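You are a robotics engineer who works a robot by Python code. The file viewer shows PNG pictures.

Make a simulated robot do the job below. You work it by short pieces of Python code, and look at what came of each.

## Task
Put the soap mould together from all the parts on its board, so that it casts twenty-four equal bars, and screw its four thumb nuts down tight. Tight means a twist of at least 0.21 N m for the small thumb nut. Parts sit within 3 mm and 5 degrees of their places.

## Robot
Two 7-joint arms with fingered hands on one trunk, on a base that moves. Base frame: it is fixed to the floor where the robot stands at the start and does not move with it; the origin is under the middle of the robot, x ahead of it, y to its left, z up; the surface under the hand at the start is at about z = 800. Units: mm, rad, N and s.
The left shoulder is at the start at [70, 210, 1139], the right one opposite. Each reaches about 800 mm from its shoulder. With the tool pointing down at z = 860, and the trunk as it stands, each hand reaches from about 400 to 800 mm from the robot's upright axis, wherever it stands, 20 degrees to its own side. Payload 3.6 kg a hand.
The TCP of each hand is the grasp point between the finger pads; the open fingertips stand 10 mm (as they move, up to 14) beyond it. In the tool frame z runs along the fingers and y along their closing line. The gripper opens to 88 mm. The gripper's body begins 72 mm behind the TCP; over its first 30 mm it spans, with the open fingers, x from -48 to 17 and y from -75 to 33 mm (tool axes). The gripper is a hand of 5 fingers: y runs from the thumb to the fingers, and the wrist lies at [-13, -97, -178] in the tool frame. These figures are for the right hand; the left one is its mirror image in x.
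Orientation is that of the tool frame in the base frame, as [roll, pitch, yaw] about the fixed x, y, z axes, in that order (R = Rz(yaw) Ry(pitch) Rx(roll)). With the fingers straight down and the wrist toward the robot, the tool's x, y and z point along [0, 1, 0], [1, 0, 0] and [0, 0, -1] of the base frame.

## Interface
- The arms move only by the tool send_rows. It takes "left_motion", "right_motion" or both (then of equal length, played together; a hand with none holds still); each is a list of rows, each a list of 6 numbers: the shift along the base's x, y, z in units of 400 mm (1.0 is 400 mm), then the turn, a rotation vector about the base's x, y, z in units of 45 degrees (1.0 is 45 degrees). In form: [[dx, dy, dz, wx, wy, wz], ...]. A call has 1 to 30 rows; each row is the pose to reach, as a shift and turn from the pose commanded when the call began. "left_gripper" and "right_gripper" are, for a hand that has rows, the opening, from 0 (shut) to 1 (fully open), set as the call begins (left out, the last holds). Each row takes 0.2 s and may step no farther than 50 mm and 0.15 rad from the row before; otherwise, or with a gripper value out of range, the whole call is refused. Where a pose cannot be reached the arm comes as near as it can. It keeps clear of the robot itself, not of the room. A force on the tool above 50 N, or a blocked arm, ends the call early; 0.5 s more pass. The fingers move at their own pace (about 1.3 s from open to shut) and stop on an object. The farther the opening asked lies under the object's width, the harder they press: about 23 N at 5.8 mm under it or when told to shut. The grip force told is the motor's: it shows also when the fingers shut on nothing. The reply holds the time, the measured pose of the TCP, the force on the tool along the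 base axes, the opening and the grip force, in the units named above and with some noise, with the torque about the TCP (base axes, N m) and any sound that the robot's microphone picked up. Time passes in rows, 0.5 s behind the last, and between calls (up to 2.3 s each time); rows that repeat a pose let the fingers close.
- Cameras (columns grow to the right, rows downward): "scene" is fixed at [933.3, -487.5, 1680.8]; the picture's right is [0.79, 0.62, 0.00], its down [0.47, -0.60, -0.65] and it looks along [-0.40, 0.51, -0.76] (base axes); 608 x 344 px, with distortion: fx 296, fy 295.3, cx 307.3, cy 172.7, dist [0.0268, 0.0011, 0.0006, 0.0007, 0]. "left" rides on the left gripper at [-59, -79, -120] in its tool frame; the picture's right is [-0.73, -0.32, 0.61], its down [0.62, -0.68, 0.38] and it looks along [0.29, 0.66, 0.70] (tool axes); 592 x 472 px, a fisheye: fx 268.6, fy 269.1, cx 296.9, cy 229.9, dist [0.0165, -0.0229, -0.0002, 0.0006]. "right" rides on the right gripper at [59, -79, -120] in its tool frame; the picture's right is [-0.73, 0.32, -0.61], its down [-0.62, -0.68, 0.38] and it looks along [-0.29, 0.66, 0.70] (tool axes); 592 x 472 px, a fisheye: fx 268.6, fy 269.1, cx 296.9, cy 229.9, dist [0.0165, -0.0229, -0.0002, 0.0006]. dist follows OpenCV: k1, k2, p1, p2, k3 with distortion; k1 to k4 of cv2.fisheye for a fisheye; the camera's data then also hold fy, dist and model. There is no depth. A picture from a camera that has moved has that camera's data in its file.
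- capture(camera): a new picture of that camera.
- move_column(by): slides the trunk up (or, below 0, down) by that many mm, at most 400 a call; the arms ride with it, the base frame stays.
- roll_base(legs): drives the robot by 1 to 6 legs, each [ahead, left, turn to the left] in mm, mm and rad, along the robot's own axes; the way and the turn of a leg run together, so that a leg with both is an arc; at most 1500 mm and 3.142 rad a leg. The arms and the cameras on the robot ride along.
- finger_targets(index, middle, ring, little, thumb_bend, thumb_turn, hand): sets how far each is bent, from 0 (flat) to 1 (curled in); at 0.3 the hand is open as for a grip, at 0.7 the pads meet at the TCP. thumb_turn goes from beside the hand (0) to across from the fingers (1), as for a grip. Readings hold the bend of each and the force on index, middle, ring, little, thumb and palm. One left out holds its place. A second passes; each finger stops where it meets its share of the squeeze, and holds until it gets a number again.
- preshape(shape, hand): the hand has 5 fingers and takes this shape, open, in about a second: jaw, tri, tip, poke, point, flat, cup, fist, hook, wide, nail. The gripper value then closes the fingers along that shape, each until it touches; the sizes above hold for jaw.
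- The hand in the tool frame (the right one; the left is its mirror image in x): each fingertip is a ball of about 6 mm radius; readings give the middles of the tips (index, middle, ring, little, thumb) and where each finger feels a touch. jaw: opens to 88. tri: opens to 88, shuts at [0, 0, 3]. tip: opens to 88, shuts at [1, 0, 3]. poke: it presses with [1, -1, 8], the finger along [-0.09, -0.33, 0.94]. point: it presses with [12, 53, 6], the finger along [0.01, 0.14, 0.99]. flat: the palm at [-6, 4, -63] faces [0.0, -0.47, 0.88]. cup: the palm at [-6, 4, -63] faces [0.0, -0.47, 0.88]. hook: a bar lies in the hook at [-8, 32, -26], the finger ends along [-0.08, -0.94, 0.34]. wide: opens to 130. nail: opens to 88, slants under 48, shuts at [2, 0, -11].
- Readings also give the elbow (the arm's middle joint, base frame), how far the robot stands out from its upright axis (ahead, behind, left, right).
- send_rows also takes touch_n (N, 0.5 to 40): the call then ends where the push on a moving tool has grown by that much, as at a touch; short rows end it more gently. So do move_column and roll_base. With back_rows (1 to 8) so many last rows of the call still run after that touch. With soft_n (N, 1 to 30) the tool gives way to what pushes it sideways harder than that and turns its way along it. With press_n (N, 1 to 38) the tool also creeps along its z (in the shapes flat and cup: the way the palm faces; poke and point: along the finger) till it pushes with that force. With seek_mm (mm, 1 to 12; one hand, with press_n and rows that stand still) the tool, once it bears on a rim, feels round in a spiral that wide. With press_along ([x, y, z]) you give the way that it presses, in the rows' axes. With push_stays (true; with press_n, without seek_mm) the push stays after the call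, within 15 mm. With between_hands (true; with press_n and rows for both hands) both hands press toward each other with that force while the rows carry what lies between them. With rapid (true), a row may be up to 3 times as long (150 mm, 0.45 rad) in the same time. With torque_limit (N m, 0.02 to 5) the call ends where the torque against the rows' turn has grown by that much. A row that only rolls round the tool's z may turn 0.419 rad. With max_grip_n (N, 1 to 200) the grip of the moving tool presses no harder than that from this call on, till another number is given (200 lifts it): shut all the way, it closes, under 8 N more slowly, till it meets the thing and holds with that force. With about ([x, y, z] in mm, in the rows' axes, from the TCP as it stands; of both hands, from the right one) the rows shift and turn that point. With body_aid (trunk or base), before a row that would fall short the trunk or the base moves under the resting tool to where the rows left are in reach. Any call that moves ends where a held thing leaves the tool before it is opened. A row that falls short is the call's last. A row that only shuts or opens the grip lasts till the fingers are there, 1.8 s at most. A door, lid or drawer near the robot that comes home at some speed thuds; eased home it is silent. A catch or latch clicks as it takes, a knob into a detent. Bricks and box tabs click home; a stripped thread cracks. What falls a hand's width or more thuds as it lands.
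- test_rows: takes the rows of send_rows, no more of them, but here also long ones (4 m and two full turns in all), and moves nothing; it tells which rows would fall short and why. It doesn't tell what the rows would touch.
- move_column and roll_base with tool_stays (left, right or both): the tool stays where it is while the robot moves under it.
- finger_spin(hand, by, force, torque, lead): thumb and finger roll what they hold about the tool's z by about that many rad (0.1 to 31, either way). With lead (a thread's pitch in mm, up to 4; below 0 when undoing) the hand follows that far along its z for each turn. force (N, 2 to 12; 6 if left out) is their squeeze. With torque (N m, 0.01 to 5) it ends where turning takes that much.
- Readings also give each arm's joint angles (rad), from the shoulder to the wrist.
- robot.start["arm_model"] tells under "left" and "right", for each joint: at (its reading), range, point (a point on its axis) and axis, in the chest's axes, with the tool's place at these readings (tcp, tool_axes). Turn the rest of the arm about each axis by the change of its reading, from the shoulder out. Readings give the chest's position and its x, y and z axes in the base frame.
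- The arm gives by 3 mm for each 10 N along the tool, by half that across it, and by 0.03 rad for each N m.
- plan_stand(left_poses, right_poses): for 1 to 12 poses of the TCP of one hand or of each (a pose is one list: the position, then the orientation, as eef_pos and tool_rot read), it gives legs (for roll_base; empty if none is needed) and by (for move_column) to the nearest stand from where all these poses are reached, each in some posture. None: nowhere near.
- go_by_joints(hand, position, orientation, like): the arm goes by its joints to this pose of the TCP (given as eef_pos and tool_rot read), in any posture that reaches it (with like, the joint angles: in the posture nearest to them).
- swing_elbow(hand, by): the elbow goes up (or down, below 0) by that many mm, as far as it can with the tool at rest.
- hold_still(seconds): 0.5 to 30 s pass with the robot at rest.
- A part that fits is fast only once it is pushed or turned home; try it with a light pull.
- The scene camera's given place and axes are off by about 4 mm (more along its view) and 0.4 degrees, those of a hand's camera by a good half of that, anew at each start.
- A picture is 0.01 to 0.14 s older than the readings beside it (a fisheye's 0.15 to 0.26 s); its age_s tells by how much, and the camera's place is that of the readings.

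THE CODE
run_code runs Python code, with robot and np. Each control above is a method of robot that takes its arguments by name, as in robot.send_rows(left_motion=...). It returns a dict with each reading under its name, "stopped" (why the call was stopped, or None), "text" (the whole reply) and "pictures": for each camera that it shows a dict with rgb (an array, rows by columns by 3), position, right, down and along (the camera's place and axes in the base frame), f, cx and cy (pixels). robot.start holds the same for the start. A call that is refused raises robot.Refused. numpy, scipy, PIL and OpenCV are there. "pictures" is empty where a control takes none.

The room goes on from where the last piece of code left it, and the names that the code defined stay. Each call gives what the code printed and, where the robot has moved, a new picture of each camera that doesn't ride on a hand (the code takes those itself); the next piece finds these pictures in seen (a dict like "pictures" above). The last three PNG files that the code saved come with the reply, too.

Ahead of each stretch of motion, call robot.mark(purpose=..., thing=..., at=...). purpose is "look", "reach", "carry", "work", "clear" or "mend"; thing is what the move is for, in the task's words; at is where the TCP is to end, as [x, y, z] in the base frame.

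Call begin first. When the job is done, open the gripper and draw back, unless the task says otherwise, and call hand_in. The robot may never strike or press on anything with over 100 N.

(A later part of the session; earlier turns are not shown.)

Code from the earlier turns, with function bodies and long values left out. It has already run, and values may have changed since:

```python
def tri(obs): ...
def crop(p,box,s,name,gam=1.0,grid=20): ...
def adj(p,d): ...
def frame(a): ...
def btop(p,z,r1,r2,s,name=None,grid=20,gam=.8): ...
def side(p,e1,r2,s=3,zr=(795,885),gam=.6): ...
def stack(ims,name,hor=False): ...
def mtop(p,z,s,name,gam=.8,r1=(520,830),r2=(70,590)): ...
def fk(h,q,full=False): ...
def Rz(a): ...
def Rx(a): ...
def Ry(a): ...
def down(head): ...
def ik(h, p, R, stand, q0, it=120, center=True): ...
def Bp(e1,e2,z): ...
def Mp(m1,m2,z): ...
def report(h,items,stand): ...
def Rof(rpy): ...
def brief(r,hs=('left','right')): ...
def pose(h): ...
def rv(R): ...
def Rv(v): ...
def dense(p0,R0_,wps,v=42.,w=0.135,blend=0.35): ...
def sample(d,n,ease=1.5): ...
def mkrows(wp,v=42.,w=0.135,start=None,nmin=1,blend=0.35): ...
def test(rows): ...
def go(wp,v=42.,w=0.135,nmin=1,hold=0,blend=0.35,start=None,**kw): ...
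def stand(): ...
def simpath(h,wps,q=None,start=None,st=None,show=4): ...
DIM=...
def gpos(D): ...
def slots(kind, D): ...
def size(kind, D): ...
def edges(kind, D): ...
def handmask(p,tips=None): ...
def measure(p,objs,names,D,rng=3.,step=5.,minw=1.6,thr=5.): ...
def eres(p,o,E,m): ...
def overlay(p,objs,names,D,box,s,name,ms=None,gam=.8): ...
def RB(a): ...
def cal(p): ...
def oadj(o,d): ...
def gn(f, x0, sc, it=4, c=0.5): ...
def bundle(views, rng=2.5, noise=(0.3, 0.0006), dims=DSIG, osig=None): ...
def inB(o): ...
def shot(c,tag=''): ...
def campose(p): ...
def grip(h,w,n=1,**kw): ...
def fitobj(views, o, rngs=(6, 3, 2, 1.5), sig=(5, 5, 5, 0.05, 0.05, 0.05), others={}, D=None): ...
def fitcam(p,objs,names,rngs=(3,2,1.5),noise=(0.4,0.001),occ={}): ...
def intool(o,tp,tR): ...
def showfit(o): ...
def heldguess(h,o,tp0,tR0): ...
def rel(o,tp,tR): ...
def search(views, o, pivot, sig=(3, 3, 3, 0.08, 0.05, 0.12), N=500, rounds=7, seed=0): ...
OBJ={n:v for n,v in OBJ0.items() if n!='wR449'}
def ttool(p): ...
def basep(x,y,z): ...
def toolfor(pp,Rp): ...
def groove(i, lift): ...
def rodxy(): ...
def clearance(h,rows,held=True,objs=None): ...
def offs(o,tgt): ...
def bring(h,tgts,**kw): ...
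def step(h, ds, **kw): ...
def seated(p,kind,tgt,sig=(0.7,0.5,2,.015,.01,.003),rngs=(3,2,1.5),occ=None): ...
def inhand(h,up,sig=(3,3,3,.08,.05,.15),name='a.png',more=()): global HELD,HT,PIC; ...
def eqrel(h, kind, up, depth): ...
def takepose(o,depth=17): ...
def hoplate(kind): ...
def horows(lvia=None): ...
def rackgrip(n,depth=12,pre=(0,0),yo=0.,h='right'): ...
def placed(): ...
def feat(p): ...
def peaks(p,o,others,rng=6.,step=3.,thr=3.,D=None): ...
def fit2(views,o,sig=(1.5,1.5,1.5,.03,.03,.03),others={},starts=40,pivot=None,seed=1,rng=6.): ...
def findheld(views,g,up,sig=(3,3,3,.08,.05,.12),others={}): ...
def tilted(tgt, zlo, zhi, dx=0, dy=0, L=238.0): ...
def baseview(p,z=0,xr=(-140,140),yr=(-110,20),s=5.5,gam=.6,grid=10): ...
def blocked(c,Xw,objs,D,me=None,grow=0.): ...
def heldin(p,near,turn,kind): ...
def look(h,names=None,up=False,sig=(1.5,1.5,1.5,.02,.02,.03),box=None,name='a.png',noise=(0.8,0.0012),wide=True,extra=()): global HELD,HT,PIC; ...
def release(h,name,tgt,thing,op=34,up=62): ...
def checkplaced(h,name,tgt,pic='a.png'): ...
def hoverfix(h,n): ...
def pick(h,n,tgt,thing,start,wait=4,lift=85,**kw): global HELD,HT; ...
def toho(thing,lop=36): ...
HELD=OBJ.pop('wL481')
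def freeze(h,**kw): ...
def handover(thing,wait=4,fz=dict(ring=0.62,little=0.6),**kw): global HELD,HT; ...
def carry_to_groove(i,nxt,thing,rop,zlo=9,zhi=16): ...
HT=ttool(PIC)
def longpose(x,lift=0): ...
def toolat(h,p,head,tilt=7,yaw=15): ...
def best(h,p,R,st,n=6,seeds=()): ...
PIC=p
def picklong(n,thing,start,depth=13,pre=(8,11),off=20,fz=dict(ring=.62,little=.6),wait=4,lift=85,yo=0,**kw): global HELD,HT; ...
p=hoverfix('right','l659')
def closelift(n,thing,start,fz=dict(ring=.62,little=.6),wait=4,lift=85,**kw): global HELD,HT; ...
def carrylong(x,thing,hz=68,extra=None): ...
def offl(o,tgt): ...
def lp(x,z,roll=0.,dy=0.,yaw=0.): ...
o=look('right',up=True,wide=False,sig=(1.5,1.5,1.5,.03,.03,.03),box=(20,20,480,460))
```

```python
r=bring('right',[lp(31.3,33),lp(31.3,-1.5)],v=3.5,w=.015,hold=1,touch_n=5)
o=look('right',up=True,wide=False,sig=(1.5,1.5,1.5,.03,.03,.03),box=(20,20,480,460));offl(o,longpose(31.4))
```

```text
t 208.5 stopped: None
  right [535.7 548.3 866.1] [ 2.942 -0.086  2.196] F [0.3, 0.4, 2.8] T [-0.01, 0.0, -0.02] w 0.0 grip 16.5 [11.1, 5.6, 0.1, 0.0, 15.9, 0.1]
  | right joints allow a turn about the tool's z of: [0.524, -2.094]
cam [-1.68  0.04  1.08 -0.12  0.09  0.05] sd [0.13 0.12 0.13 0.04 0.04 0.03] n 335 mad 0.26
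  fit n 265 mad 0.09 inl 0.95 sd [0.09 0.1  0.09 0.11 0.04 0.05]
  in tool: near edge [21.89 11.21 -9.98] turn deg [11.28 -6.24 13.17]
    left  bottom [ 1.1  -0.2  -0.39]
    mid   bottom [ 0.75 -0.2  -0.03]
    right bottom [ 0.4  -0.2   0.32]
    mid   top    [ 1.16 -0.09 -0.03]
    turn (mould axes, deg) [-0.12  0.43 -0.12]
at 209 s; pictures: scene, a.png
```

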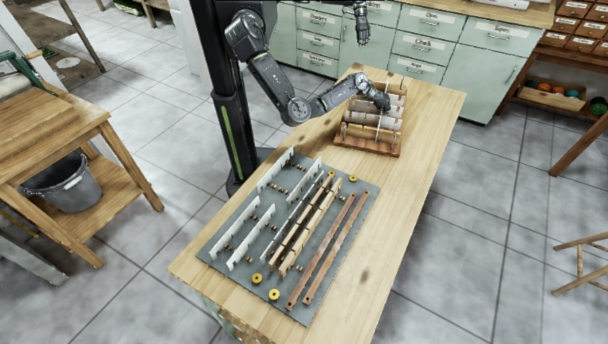

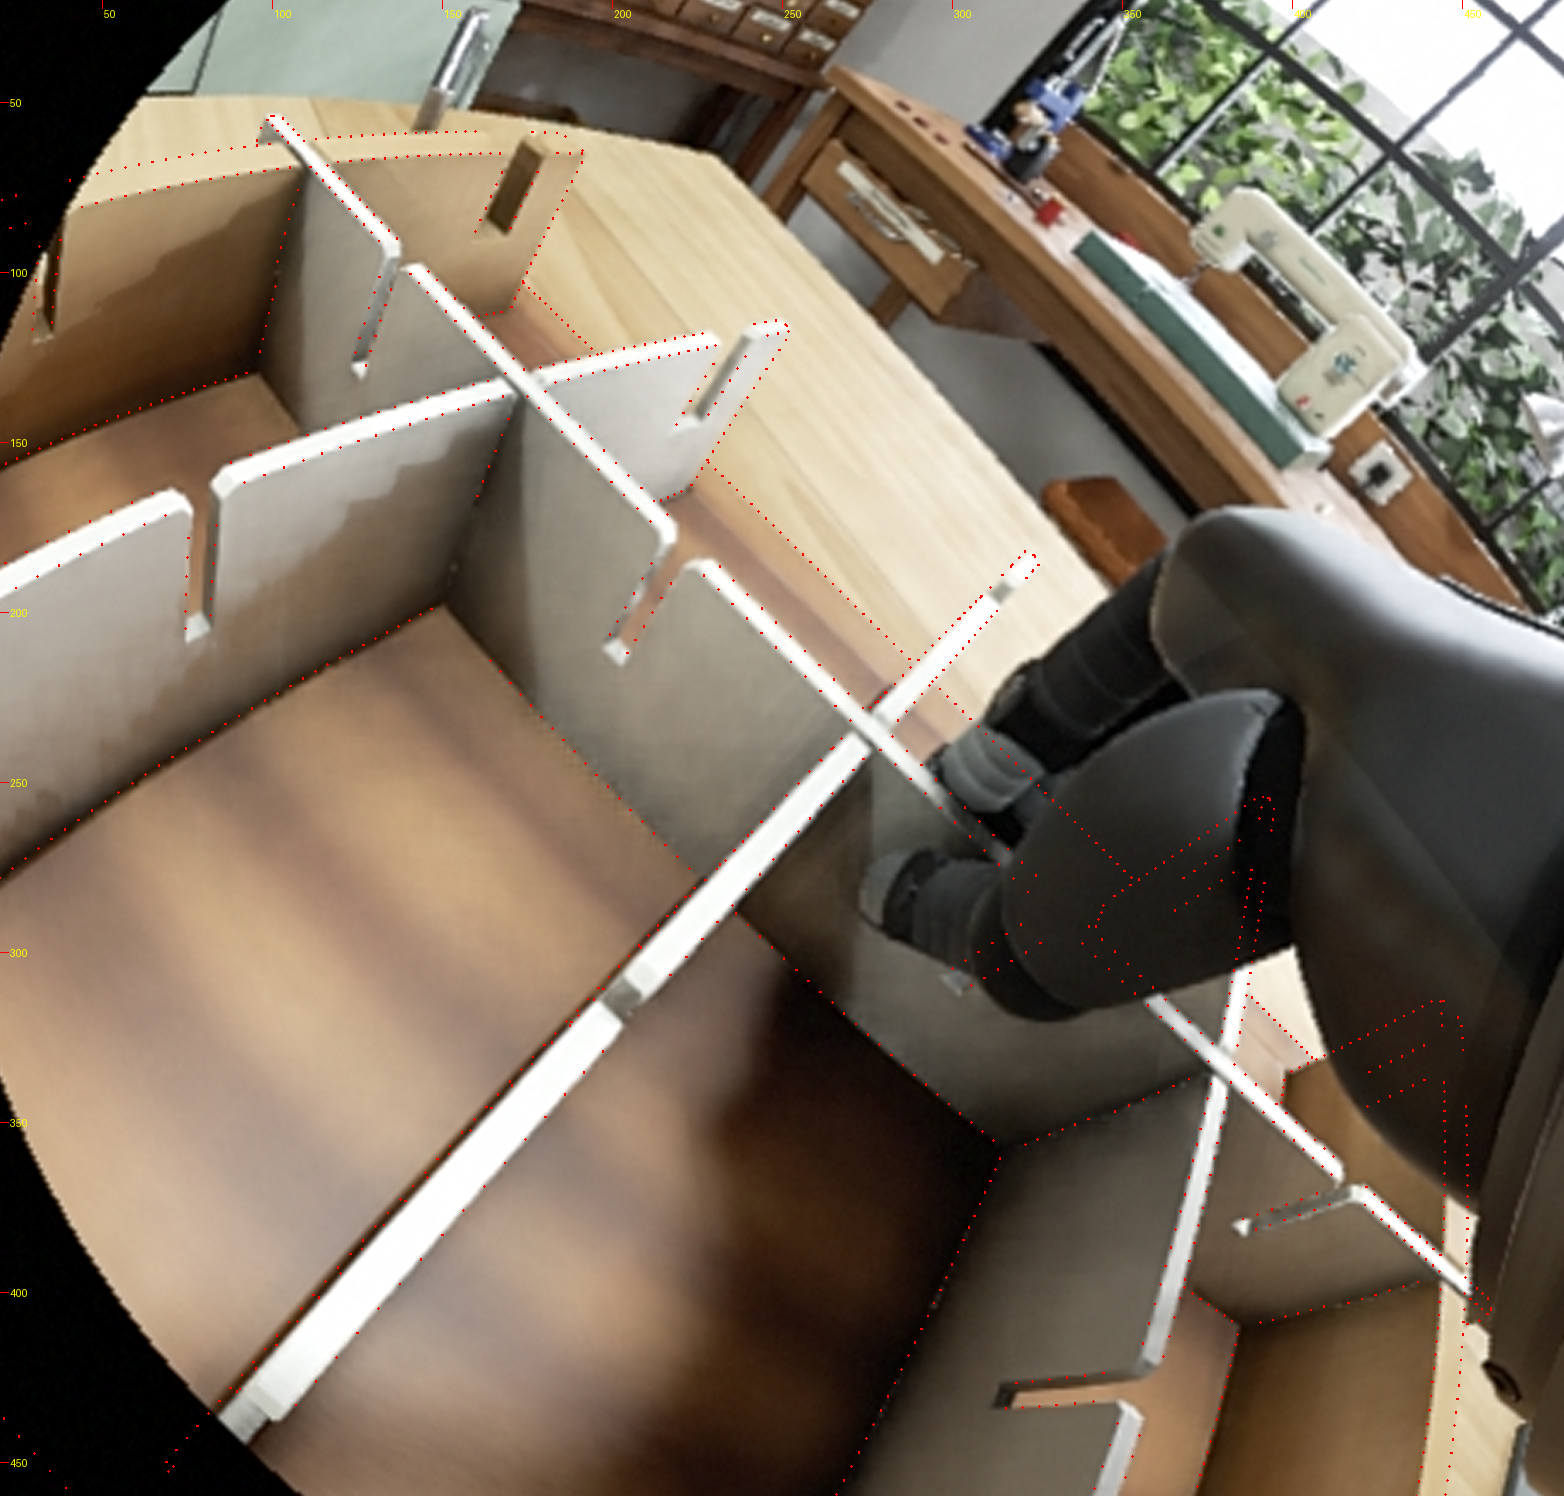

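```python
def leave(name,tgt,thing,nxt,nthing,op=20,via=960,hov=32,w=.125,v=44,mid=None):
    # let go, lift, and fly to hover over the next grip
    h='right';p,R=pose(h);pg,Rg=nxt
    OBJ[name]=dict(kind=HELD['kind'],p=HELD['p'].copy(),R=tgt[1],sig=np.array([1,.7,1.5,.03,.003,.003]));OBJ[name]['p'][2]=tgt[0][2]
    robot.mark(purpose='clear',thing=thing,at=list(p+[0,0,45]))
    r=robot.send_rows(right_motion=[[0]*6]*2+[[0,0,d/400,0,0,0] for d in (6,22,45)],right_gripper=op/88);brief(r,[h])
    ps=shot(h);p,R=pose(h)
    for f,g in [(.15,.1),(.3,.15),(.1,.3)]:
        m=p+(pg-p)*f;m[2]=via;m2=pg+(p-pg)*.08;m2[2]=pg[2]+80
        rows=mkrows({h:(mid or [(m,Rv(rv(Rg@R.T)*g)@R)])+[(m2,Rg),(pg+[0,0,hov],Rg)]},v=v,w=w);t=robot.test_rows(**rows)['text'];print(len(rows['right_motion']),t.split('\n')[0][:200])
        if 'every row is in reach' in t:break
    else: return ps
    robot.mark(purpose='reach',thing=nthing,at=list(pg))
    rows['right_motion']+=[rows['right_motion'][-1]]*2
    r=robot.send_rows(**rows);brief(r,[h]);print(r['right_fingertips'],r['right_joint angles'])
    return ps
def lgrip(n,depth,pre,off,yo=0):
    pg,Rg=rackgrip(n,depth,pre,yo);return pg+OBJ[n]['R'][:,0]*off,Rg
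NX=lgrip('l624',11,(0,10),17,-.3)
ps=leave('L31',longpose(31.4),'long divider',NX,'long wall')
p=hoverfix('right','l624');print(ttool(p)[0]-NX[0])
o=fit2([cal(p)],OBJ['l624'],(1,1,.3,.05,.002,.005),{k:v for k,v in OBJ.items() if k!='l624'});showfit(o);print(OBJ['l624']['R'].T@(o['p']-OBJ['l624']['p']),np.degrees(OBJ['l624']['R'].T@rv(o['R']@OBJ['l624']['R'].T)))
overlay(cal(p),OBJ,[k for k in OBJ if OBJ[k].get('rack')],DIM,(20,60,460,470),3,'a.png')
```

```text
t 210.9 stopped: None
  right [537.2 546.9 908.3] [ 2.942 -0.087  2.197] F [0.0, -0.8, 0.3] T [0.02, 0.04, 0.03] w 18.8 grip 0.1 [0.0, 0.0, 0.1, 0.0, 0.1, 0.1]
  | right joints allow a turn about the tool's z of: [0.349, -2.094]
17 every row is in reach
t 215.5 stopped: None
  right [642.1 -86.4 887.3] [-3.139  0.001  1.884] F [0.4, 0.2, 0.0] T [-0.01, 0.0, 0.0] w 18.8 grip 0.0 [0.0, 0.0, 0.1, 0.1, 0.0, 0.1]
  | right joints allow a turn about the tool's z of: [0.0, -0.524]
[[4.9, 15.7, 4.4], [-8.9, 16.3, 2.8], [-22.7, 16.9, 1.0], [-36.7, 17.5, -10.2], [0.0, -16.8, 3.4]] [0.714, 1.679, -1.412, 1.129, 2.564, -0.459, -0.857]
cam [ 1.82  0.11  2.   -0.01 -0.04 -0.07] sd [0.18 0.18 0.14 0.05 0.05 0.03] n 750 mad 0.35
[ 1.35  0.92 34.1 ]
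  fit n 420 mad 0.13 inl 0.90 sd [0.08 0.06 0.13 0.07 0.05 0.02]
[-0.27  0.   -1.04] [-0.91 -0.09 -0.06]
at 215 s; pictures: scene, a.png
```

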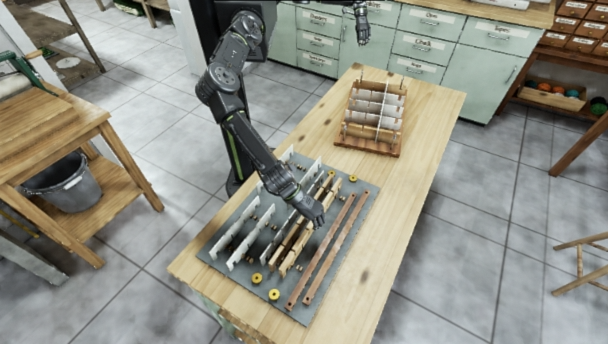

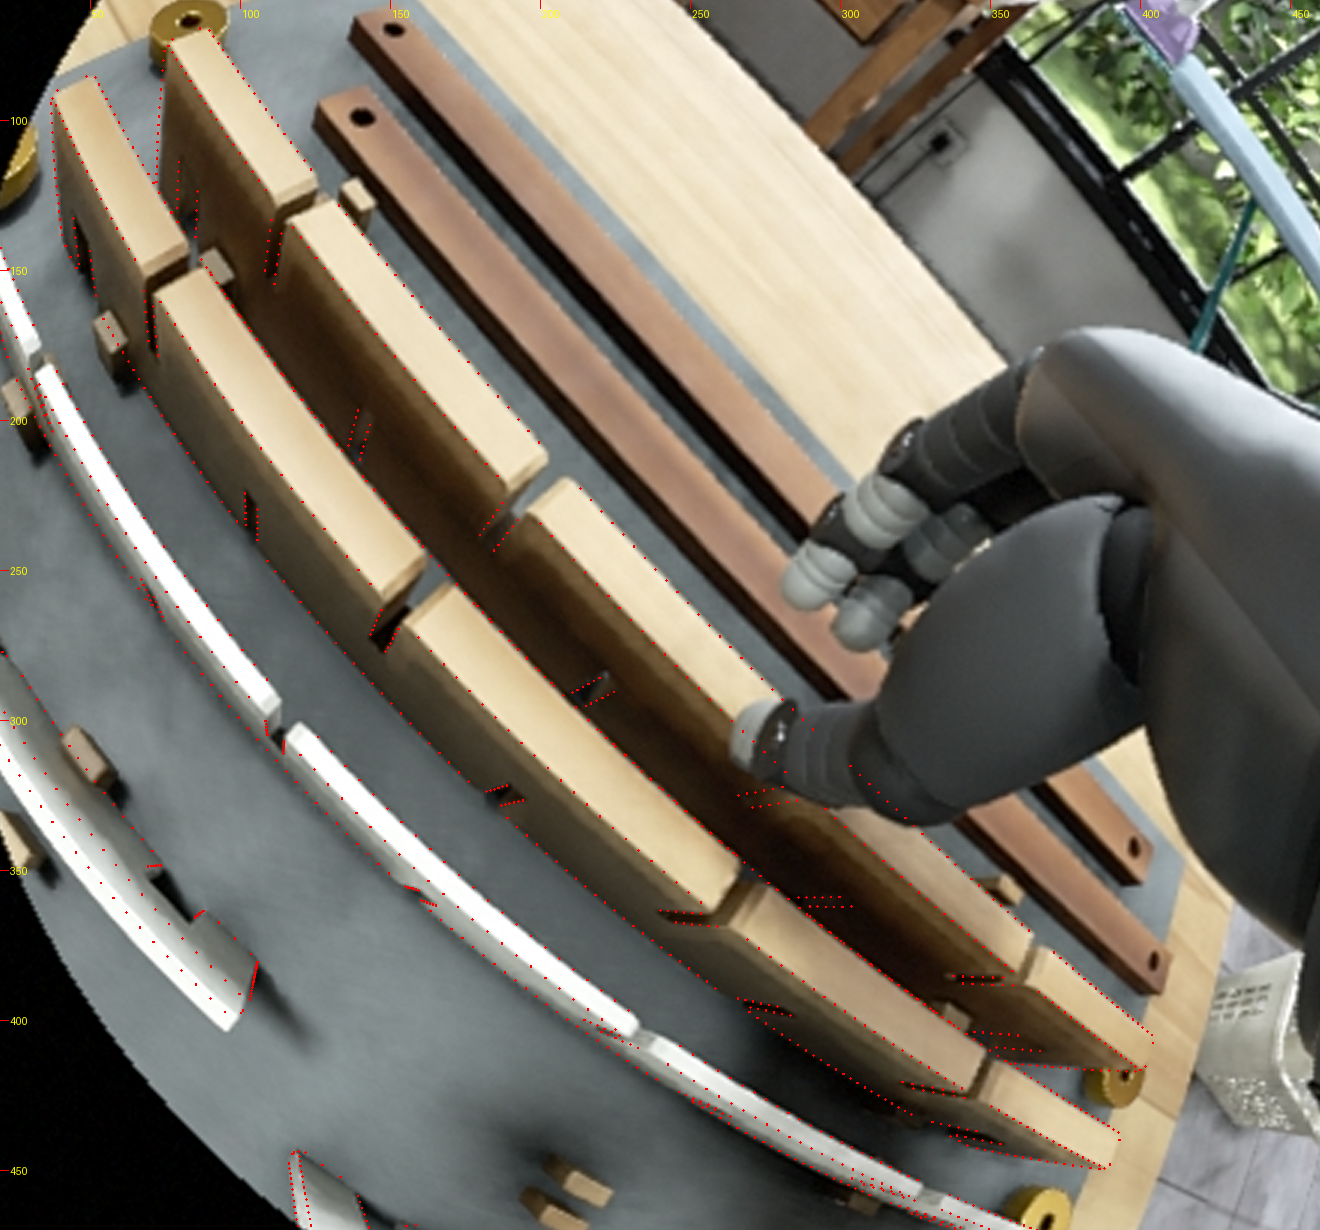

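```python
RBAR3=p
if picklong('l624','long wall',ttool(p),depth=11.5,pre=(0,10),off=17,yo=0.3,fz=dict(little=.58),max_grip_n=200):
    o=inhand('right',True,sig=(2,2,2,.06,.08,.08))
```

```text
t 217.7 stopped: None
  right [642.1 -86.1 850.8] [ 3.141 -0.003  1.887] F [-0.1, 0.3, -0.5] T [0.02, 0.0, 0.0] w 18.7 grip 0.1 [0.0, 0.0, 0.0, 0.0, 0.5, 0.0]
  | right joints allow a turn about the tool's z of: [0.0, -0.524]
t 219.1 stopped: None
  right [641.7 -86.  850.3] [ 3.141 -0.003  1.889] F [0.3, 0.3, -1.1] T [-0.01, 0.01, 0.08] w 3.7 grip 23.3 [13.2, 4.8, 4.2, 0.1, 22.3, 0.0]
  | right joints allow a turn about the tool's z of: [0.0, -0.524]
  tips [[2.5, 9.2, 4.1], [-9.3, 8.0, 2.9], [-24.5, 5.0, 0.6], [-37.2, 3.9, -9.4], [0.4, -10.1, 2.9]]
t 219.9 stopped: None
  right [641.8 -86.  850.3] [ 3.141 -0.003  1.889] F [0.1, -0.6, 0.2] T [-0.01, 0.05, 0.07] w 4.7 grip 22.4 [13.5, 4.8, 4.1, 0.1, 22.6, 0.1]
  tips [[3.9, 8.7, 3.6], [-9.3, 8.0, 2.9], [-22.8, 5.1, 0.5], [-36.2, 19.6, -10.6], [0.4, -10.1, 2.9]] [0.66, 0.69, 0.7, 0.59, 0.67, 1.0]
t 221.7 stopped: None
  right [640.4 -87.6 937. ] [ 3.141 -0.003  1.887] F [-0.7, -0.7, -0.8] T [-0.05, -0.01, 0.0] w 4.5 grip 21.3 [14.4, 4.8, 2.5, 0.0, 21.7, 0.1]
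  | right joints allow a turn about the tool's z of: [0.175, -0.698]
[[2.8, 10.6, 3.5], [-8.4, 6.3, 1.7], [-22.8, 3.1, -0.4], [-34.8, 22.6, -9.6], [2.3, -8.2, 2.6]]
  fit n 408 mad 0.14 inl 0.82 sd [0.07 0.06 0.08 0.08 0.03 0.02]
  scores [np.float64(0.74), np.float64(0.21)]
  in tool: near edge [ 15.33   6.32 -11.45] turn deg [ 2.14 -3.42 17.67]
at 222 s; pictures: scene, a.png
```

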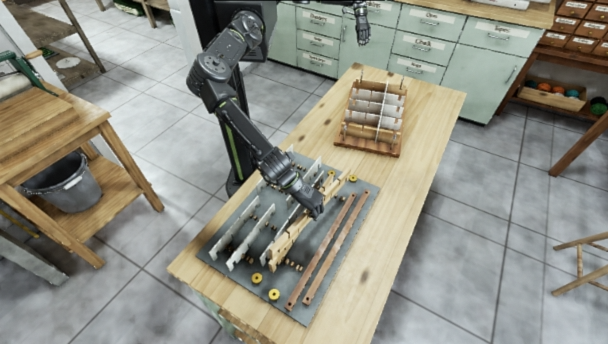

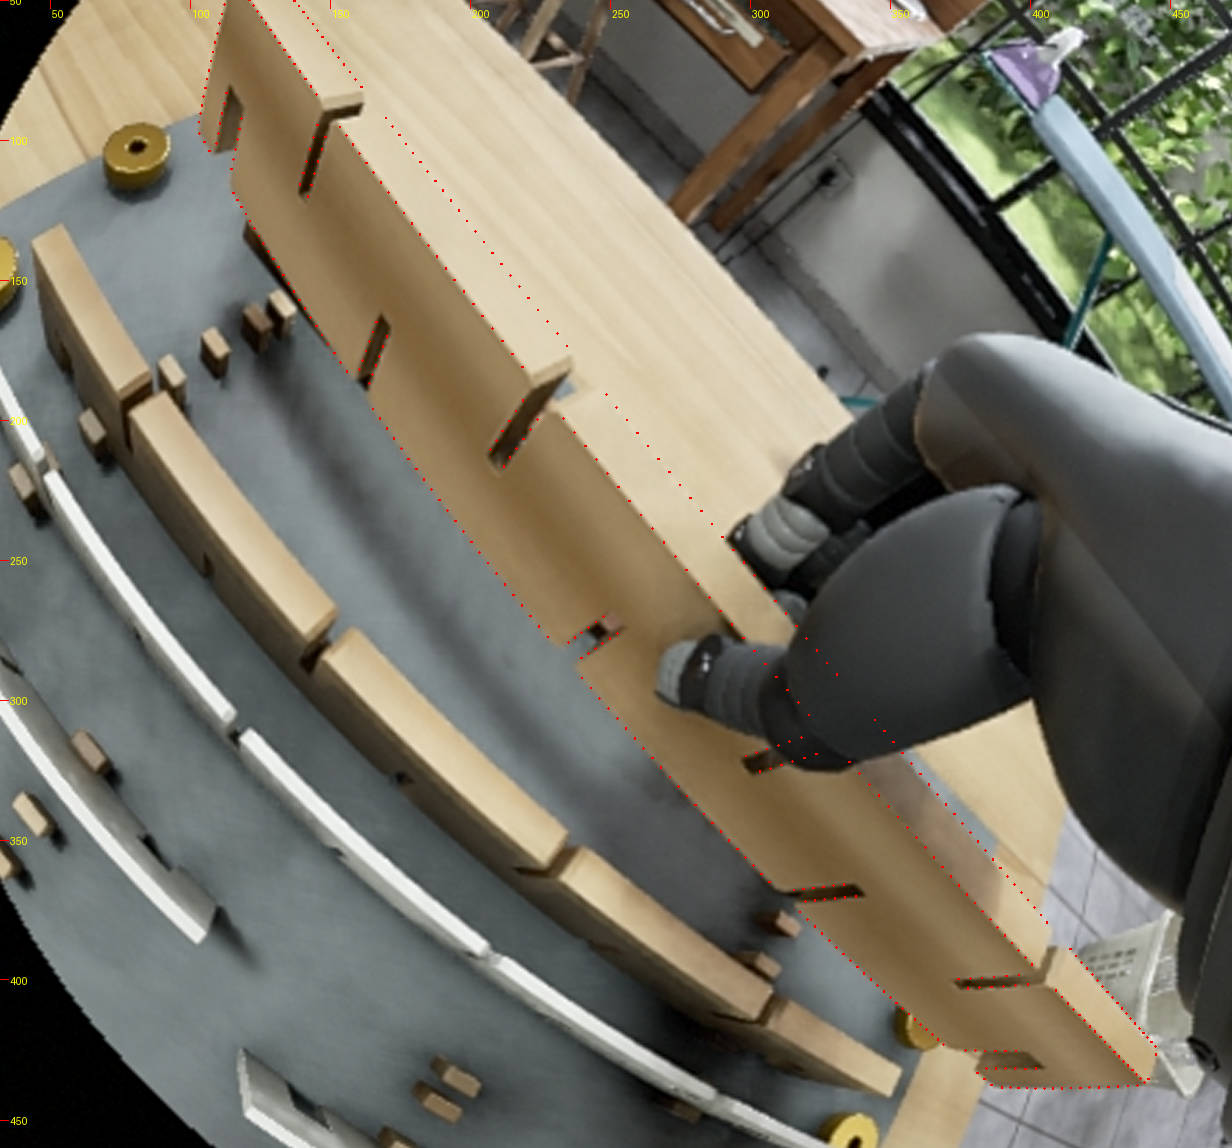

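```python
def carrylong(x,thing,hz=68,top=116,minc=10):
    h='right';p,R=pose(h)
    pb,Rb_=toolfor(*longpose(x,hz));pa,Ra_=toolfor(*longpose(x,top))
    for f,z in [(.35,990),(.5,995),(.2,1000)]:
        m=p+(pa-p)*f;m[2]=z
        rows=mkrows({h:[(m,Rv(rv(Ra_@R.T)*f)@R),(pa,Ra_),(pb,Rb_)]},v=36,w=.1,blend=.2)
        t=robot.test_rows(**rows)['text'];print(len(rows[h+'_motion']),t.split('\n')[0][:200])
        if 'every row is in reach' in t:break
    c=clearance(h,rows)
    if 'every row is in reach' in t and min(c[:-2])>minc:
        robot.mark(purpose='carry',thing=thing,at=list(pb))
        for k in rows: rows[k]+=[rows[k][-1]]*3
        r=robot.send_rows(**rows);brief(r,[h]);print(r['right_fingertips'],r['right_joint angles']);return True
if carrylong(97.6,'long wall',hz=76,top=122):
    o=look('right',up=True,sig=(2,2,2,.05,.05,.08),box=(20,20,480,460));offl(o,longpose(97.6))
```

```text
22 every row is in reach
clearance [36, 44, 52, 60, 68, 76, 71, 57, 54, 55, 56, 55, 56, 56, 57, 52, 44, 37, 31, 25, 9, 9]
t 227.8 stopped: None
  right [599.  585.1 943.1] [ 3.096 -0.053  2.264] F [-0.4, 0.8, -1.2] T [0.01, 0.05, -0.01] w 4.4 grip 21.6 [14.5, 5.0, 2.4, 0.0, 21.9, 0.0]
  | right joints allow a turn about the tool's z of: [1.396, -1.222]
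[[2.8, 10.6, 3.5], [-8.4, 6.3, 1.7], [-22.8, 3.1, -0.4], [-34.8, 22.6, -9.6], [2.9, -9.3, 1.9]] [1.068, 0.44, -1.019, 1.29, 0.696, -1.114, 0.635]
  fit n 410 mad 0.14 inl 0.91 sd [0.07 0.06 0.08 0.07 0.03 0.02]
  scores [np.float64(0.79), np.float64(0.79)]
cam [ 0.09 -0.13  0.1  -0.09  0.06 -0.02] sd [0.17 0.18 0.15 0.05 0.05 0.04] n 469 mad 0.24
  fit n 409 mad 0.14 inl 0.91 sd [0.07 0.06 0.08 0.07 0.03 0.02]
  in tool: near edge [ 15.58   6.58 -10.68] turn deg [ 2.47 -4.56 17.8 ]
    left  bottom [ 3.42  2.85 69.95]
    mid   bottom [ 2.44  2.89 73.52]
    right bottom [ 1.46  2.93 77.08]
    mid   top    [ 2.57  4.04 73.5 ]
    turn (mould axes, deg) [-1.19  0.13 -0.33]
at 228 s; pictures: scene, a.png
```

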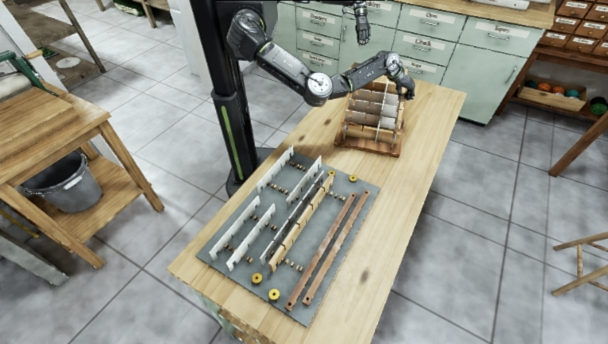

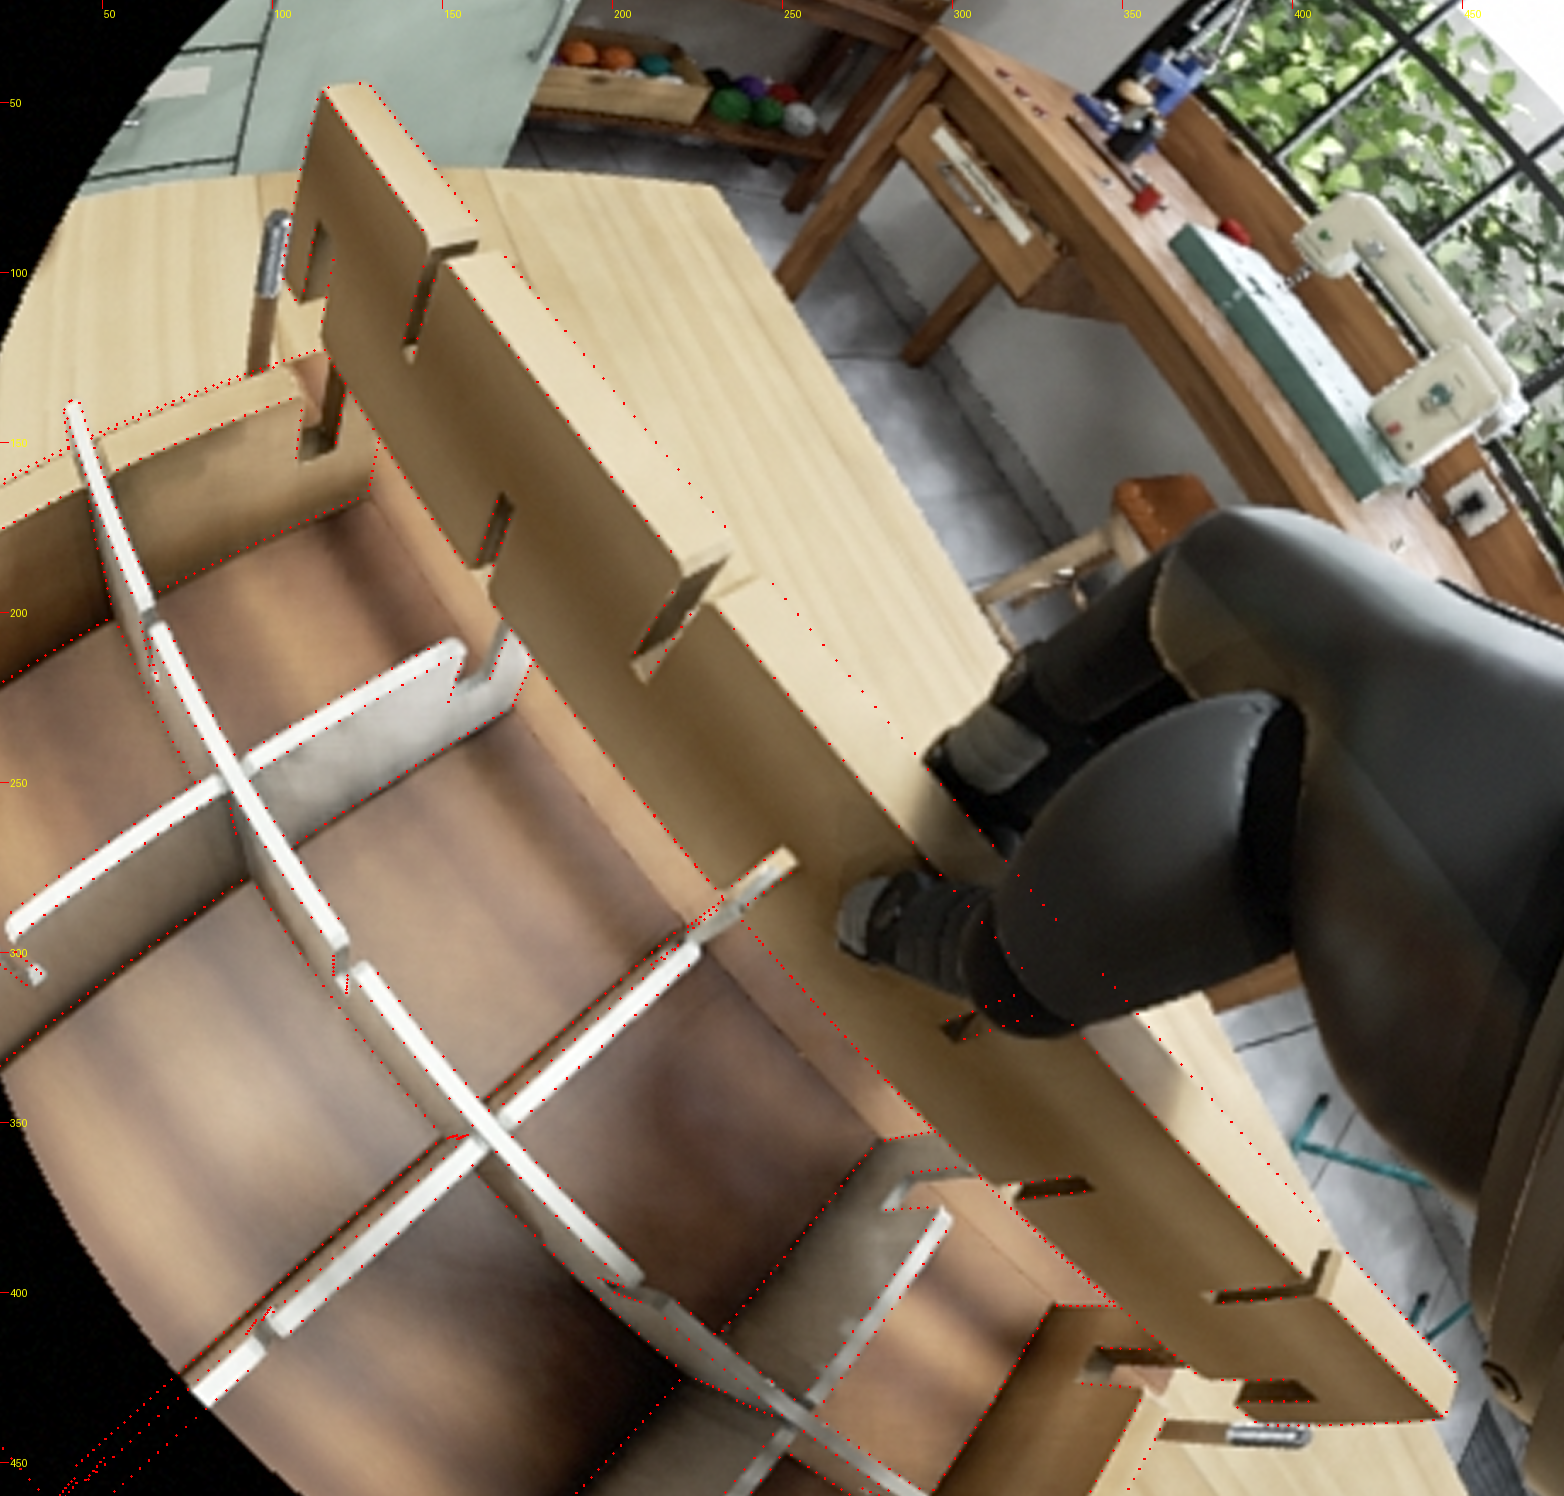

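```python
RROD1=PIC
robot.mark(purpose='carry',thing='long wall',at=list(toolfor(*longpose(97.8))[0]))
r=bring('right',[lp(97.8,63,.2),lp(97.8,44,.3)],v=4,w=.018,hold=2,touch_n=4)
o=look('right',up=True,wide=False,sig=(1.5,1.5,1.5,.03,.03,.03),box=(20,20,480,460));offl(o,longpose(97.8))
```

```text
t 230.3 stopped: None
  right [596.6 579.4 911.3] [ 3.081 -0.075  2.275] F [0.7, 0.2, -1.9] T [-0.03, -0.01, -0.04] w 4.4 grip 22.5 [14.8, 5.2, 2.4, 0.0, 21.9, 0.1]
  | right joints allow a turn about the tool's z of: [1.396, -1.222]
cam [-1.91 -1.58  0.84 -0.05  0.01 -0.  ] sd [0.15 0.15 0.12 0.05 0.05 0.04] n 364 mad 0.24
  fit n 387 mad 0.15 inl 0.88 sd [0.08 0.06 0.09 0.08 0.04 0.03]
  in tool: near edge [ 15.64   6.68 -10.57] turn deg [ 2.19 -4.78 18.01]
    left  bottom [ 0.62 -1.1  43.32]
    mid   bottom [ 0.58 -1.1  43.16]
    right bottom [ 0.54 -1.1  43.01]
    mid   top    [ 0.03 -1.14 43.16]
    turn (mould axes, deg) [ 0.05 -0.57 -0.01]
at 230 s; pictures: scene, a.png
```

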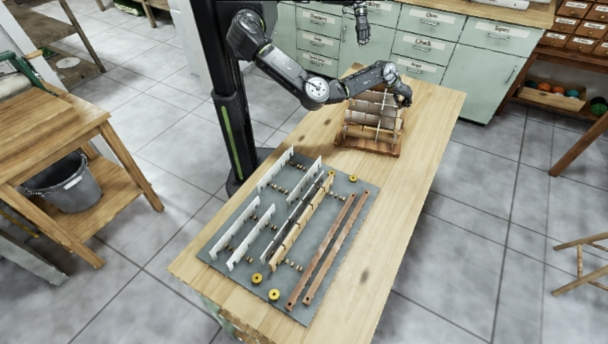

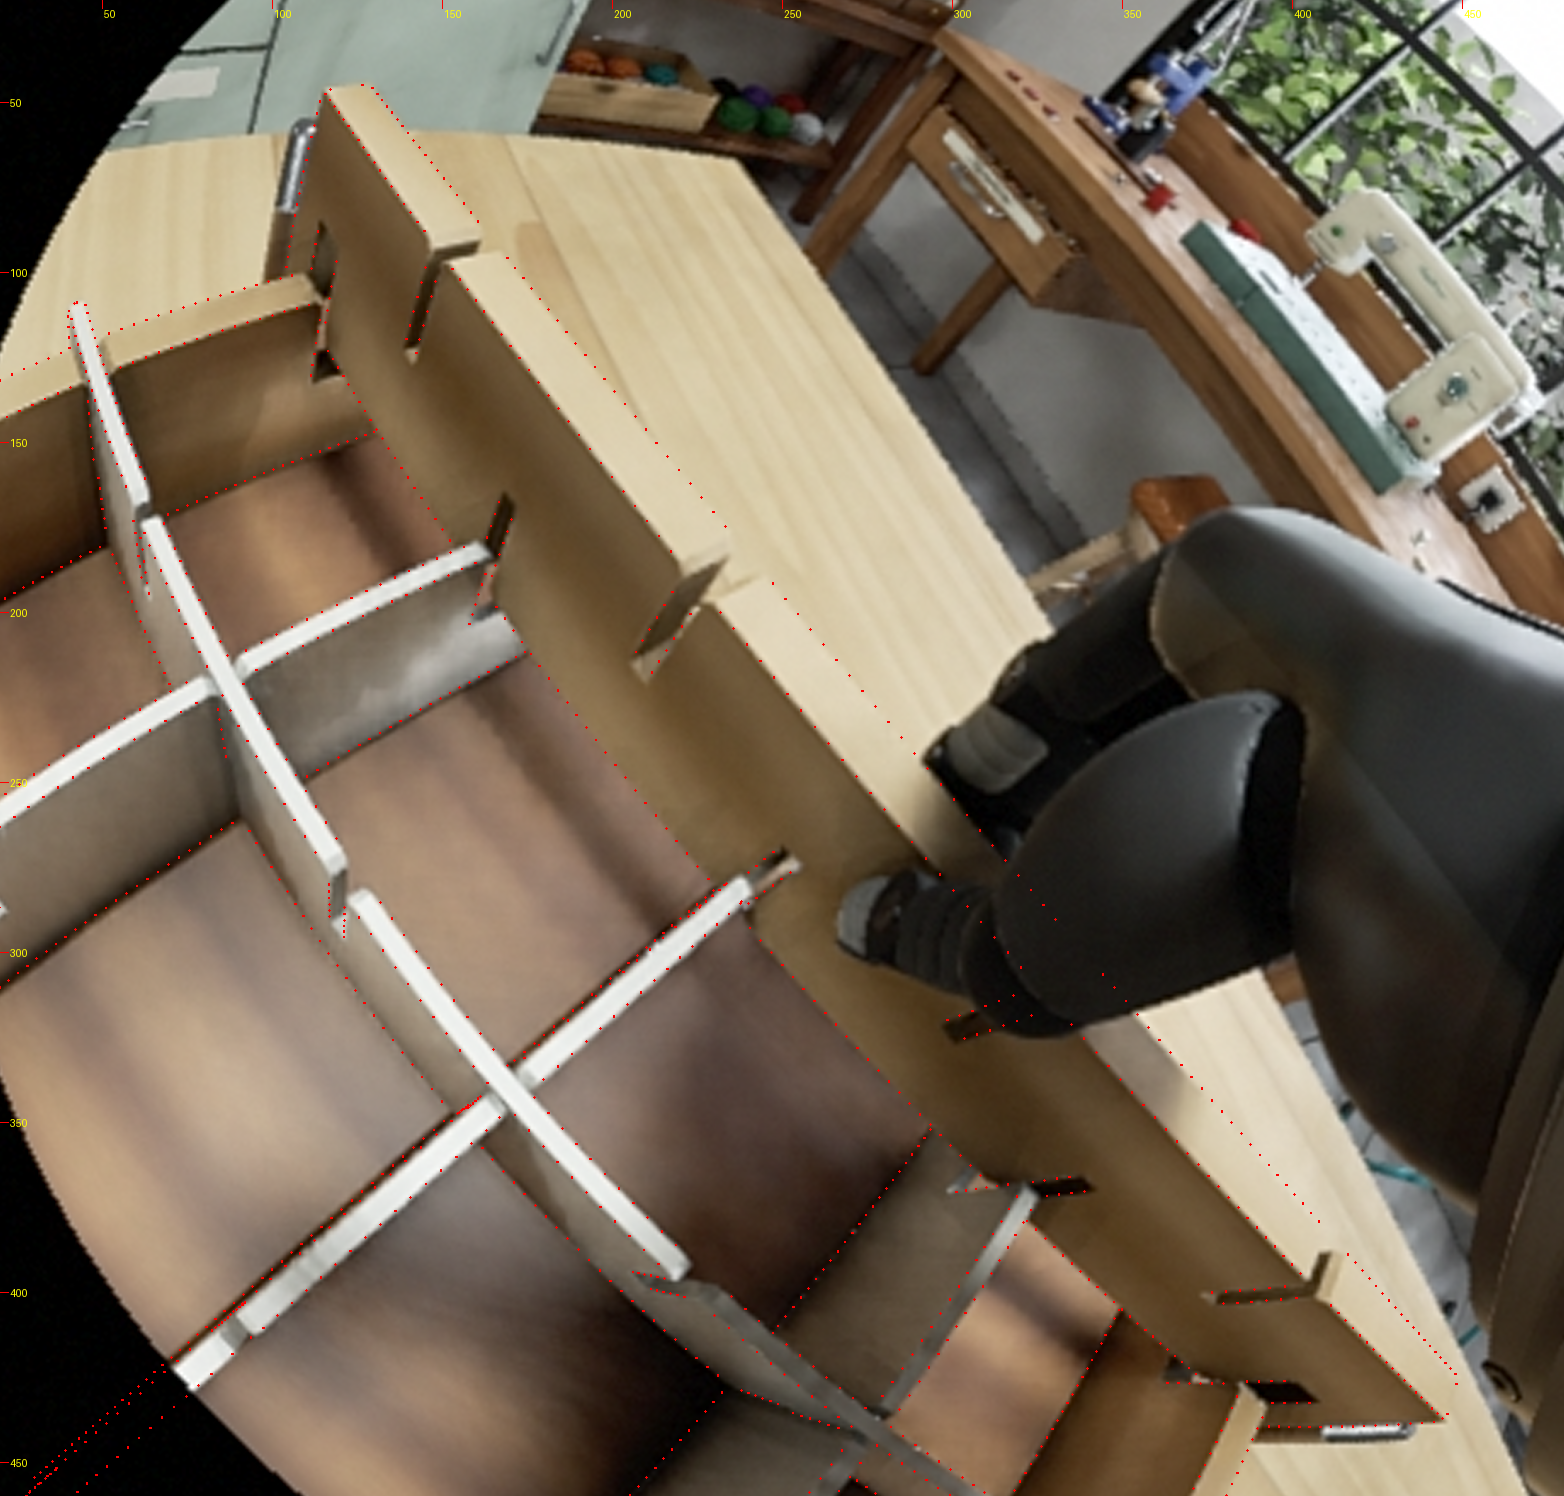

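```python
r=bring('right',[lp(98.1,33,dy=-.3),lp(98.1,-1.5,dy=-.3)],v=3.5,w=.015,hold=1,touch_n=5)
o=look('right',up=True,wide=False,sig=(1.5,1.5,1.5,.03,.03,.03),box=(20,20,480,460));offl(o,longpose(97.8))
```

```text
t 233.7 stopped: None
  right [598.2 581.2 867.8] [ 3.088 -0.077  2.275] F [0.5, 2.1, 2.2] T [-0.01, -0.02, 0.03] w 4.2 grip 23.4 [15.7, 5.8, 2.6, 0.1, 22.1, 0.0]
  | right joints allow a turn about the tool's z of: [0.873, -1.047]
cam [ 0.17 -0.11  1.82 -0.07  0.01 -0.01] sd [0.11 0.11 0.08 0.04 0.05 0.03] n 328 mad 0.26
  fit n 282 mad 0.14 inl 0.90 sd [0.09 0.08 0.1  0.09 0.05 0.04]
  in tool: near edge [ 15.94   7.07 -10.61] turn deg [ 2.47 -4.81 18.07]
    left  bottom [ 0.28 -0.24 -0.52]
    mid   bottom [ 0.17 -0.24  0.01]
    right bottom [ 0.05 -0.24  0.54]
    mid   top    [ 0.26 -0.07  0.01]
    turn (mould axes, deg) [-0.18  0.1  -0.04]
at 234 s; pictures: scene, a.png
```

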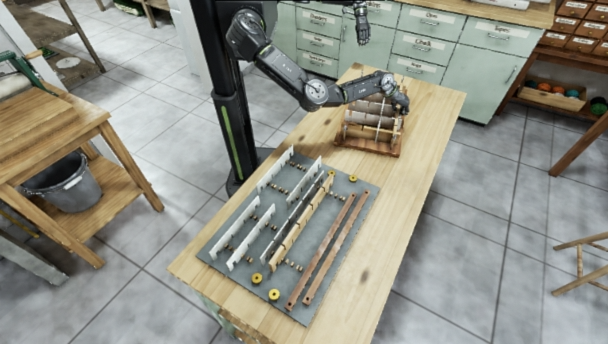

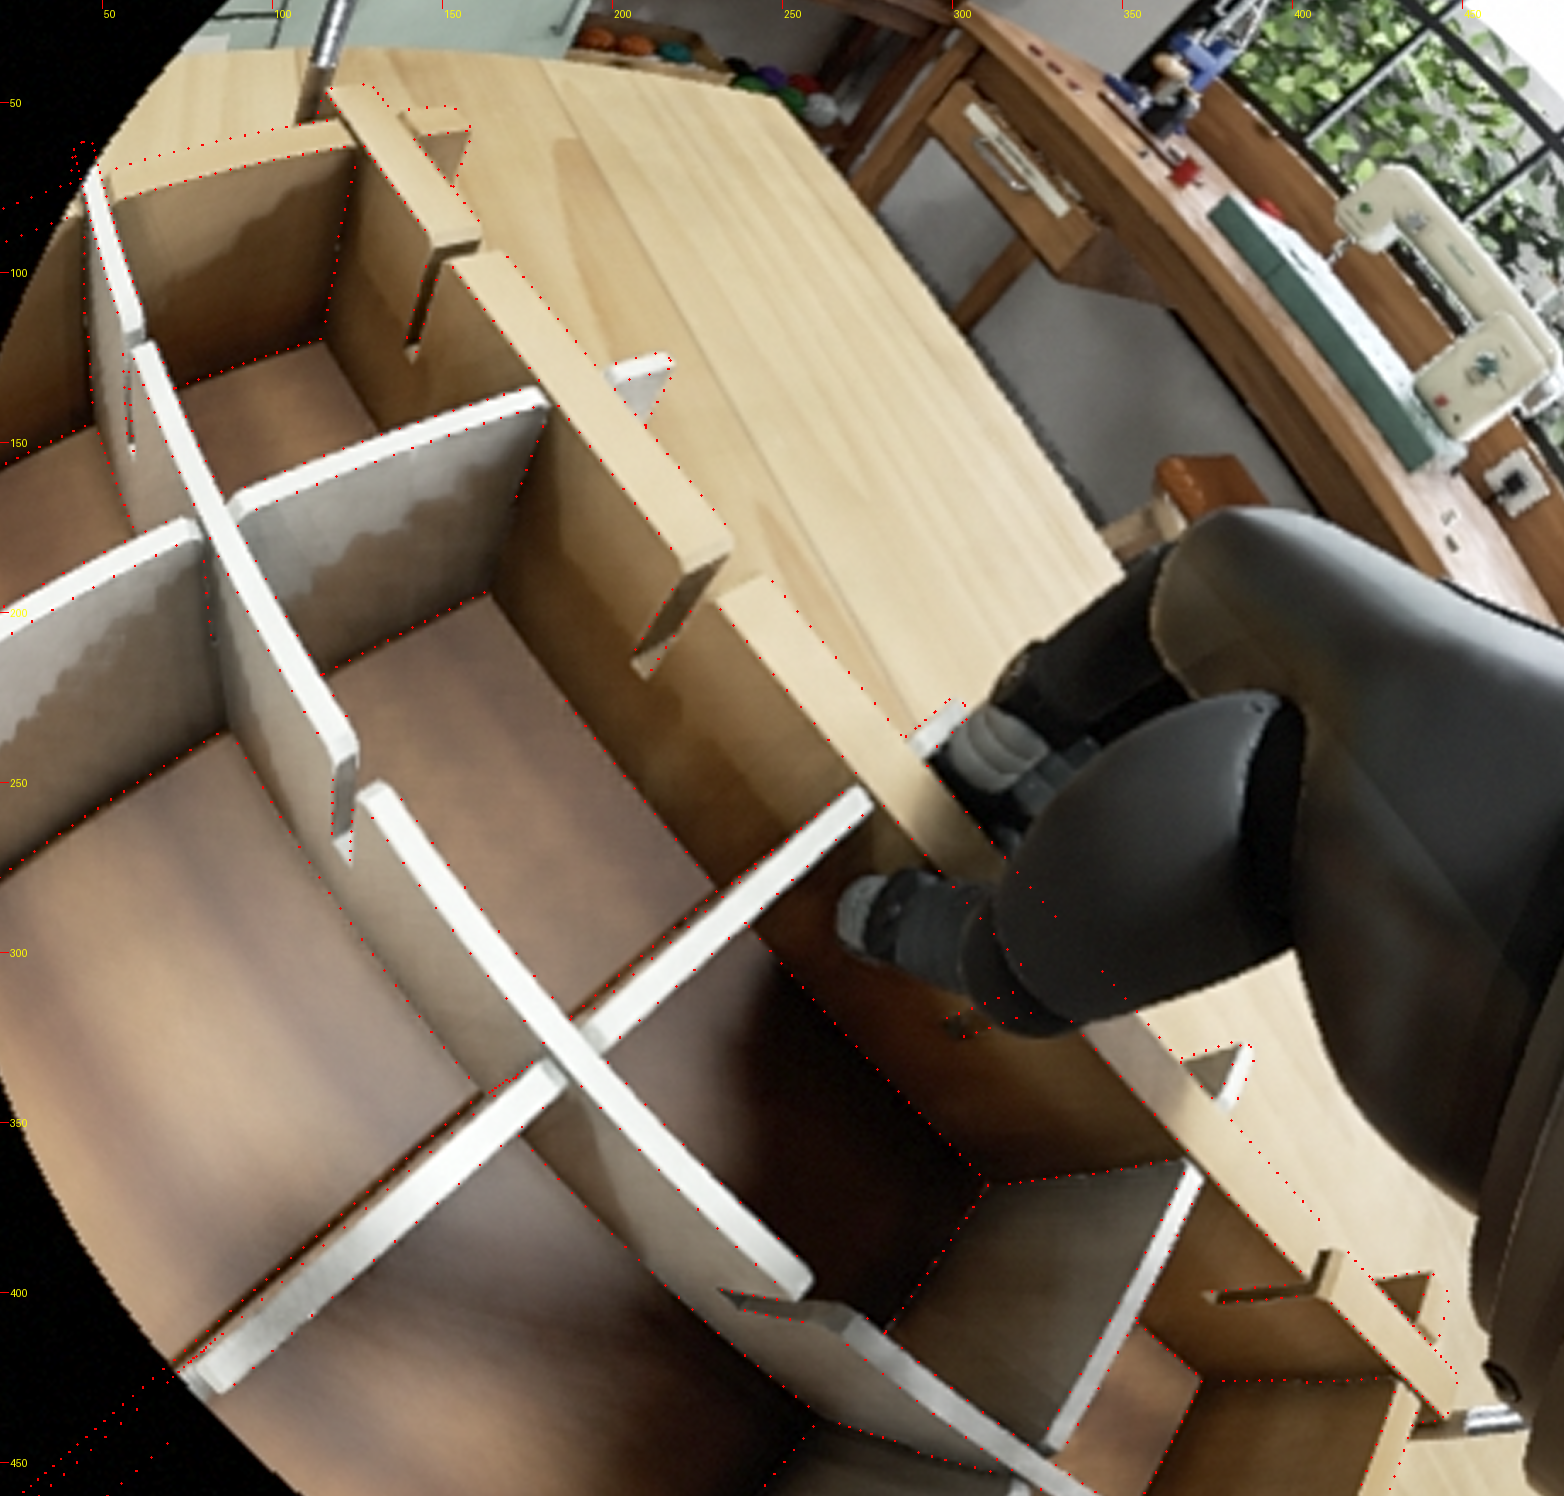

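```python
NX=lgrip('l590',12,(2,17),17,0)
ps=leave('L97',longpose(97.8),'long wall',NX,'long wall',op=22)
RROD2=ps
p=hoverfix('right','l590');print(ttool(p)[0]-NX[0])
def chk(n,p):
    o=fit2([cal(p)],OBJ[n],(1,1,.3,.05,.002,.005),{k:v for k,v in OBJ.items() if k!=n});showfit(o);print(n,'shift',OBJ[n]['R'].T@(o['p']-OBJ[n]['p']),np.degrees(OBJ[n]['R'].T@rv(o['R']@OBJ[n]['R'].T)));return o
o=chk('l590',p)
overlay(cal(p),OBJ,[k for k in OBJ if OBJ[k].get('rack')],DIM,(20,40,460,470),3,'a.png')
```

```text
t 236.2 stopped: None
  right [596.7 579.  911.1] [ 3.092 -0.076  2.275] F [-0.1, -0.8, -0.6] T [-0.02, -0.01, 0.0] w 21.5 grip 0.1 [0.0, 0.1, 0.0, 0.1, 0.0, 0.0]
  | right joints allow a turn about the tool's z of: [1.396, -1.222]
18 every row is in reach
t 241.0 stopped: None
  right [607.3 -92.8 884.1] [3.112 0.003 2.009] F [-0.7, 0.2, -0.1] T [-0.02, 0.0, 0.0] w 21.4 grip 0.0 [0.0, 0.0, 0.0, 0.0, 0.0, 0.0]
  | right joints allow a turn about the tool's z of: [0.175, -0.349]
[[5.5, 16.1, 3.4], [-9.5, 16.2, 3.2], [-23.6, 17.7, 0.9], [-35.8, 18.9, -11.4], [-0.1, -18.6, 3.6]] [1.141, 1.772, -1.827, 1.222, 2.676, -0.489, -1.121]
cam [ 0.7  -1.53  0.43 -0.01 -0.02  0.09] sd [0.17 0.18 0.14 0.05 0.06 0.03] n 620 mad 0.18
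[ 0.31  0.01 32.06]
  fit n 428 mad 0.09 inl 0.90 sd [0.08 0.06 0.11 0.07 0.04 0.03]
l590 shift [-0.09 -0.88 -0.51] [-1.32 -0.05 -0.03]
at 241 s; pictures: scene, a.png
```

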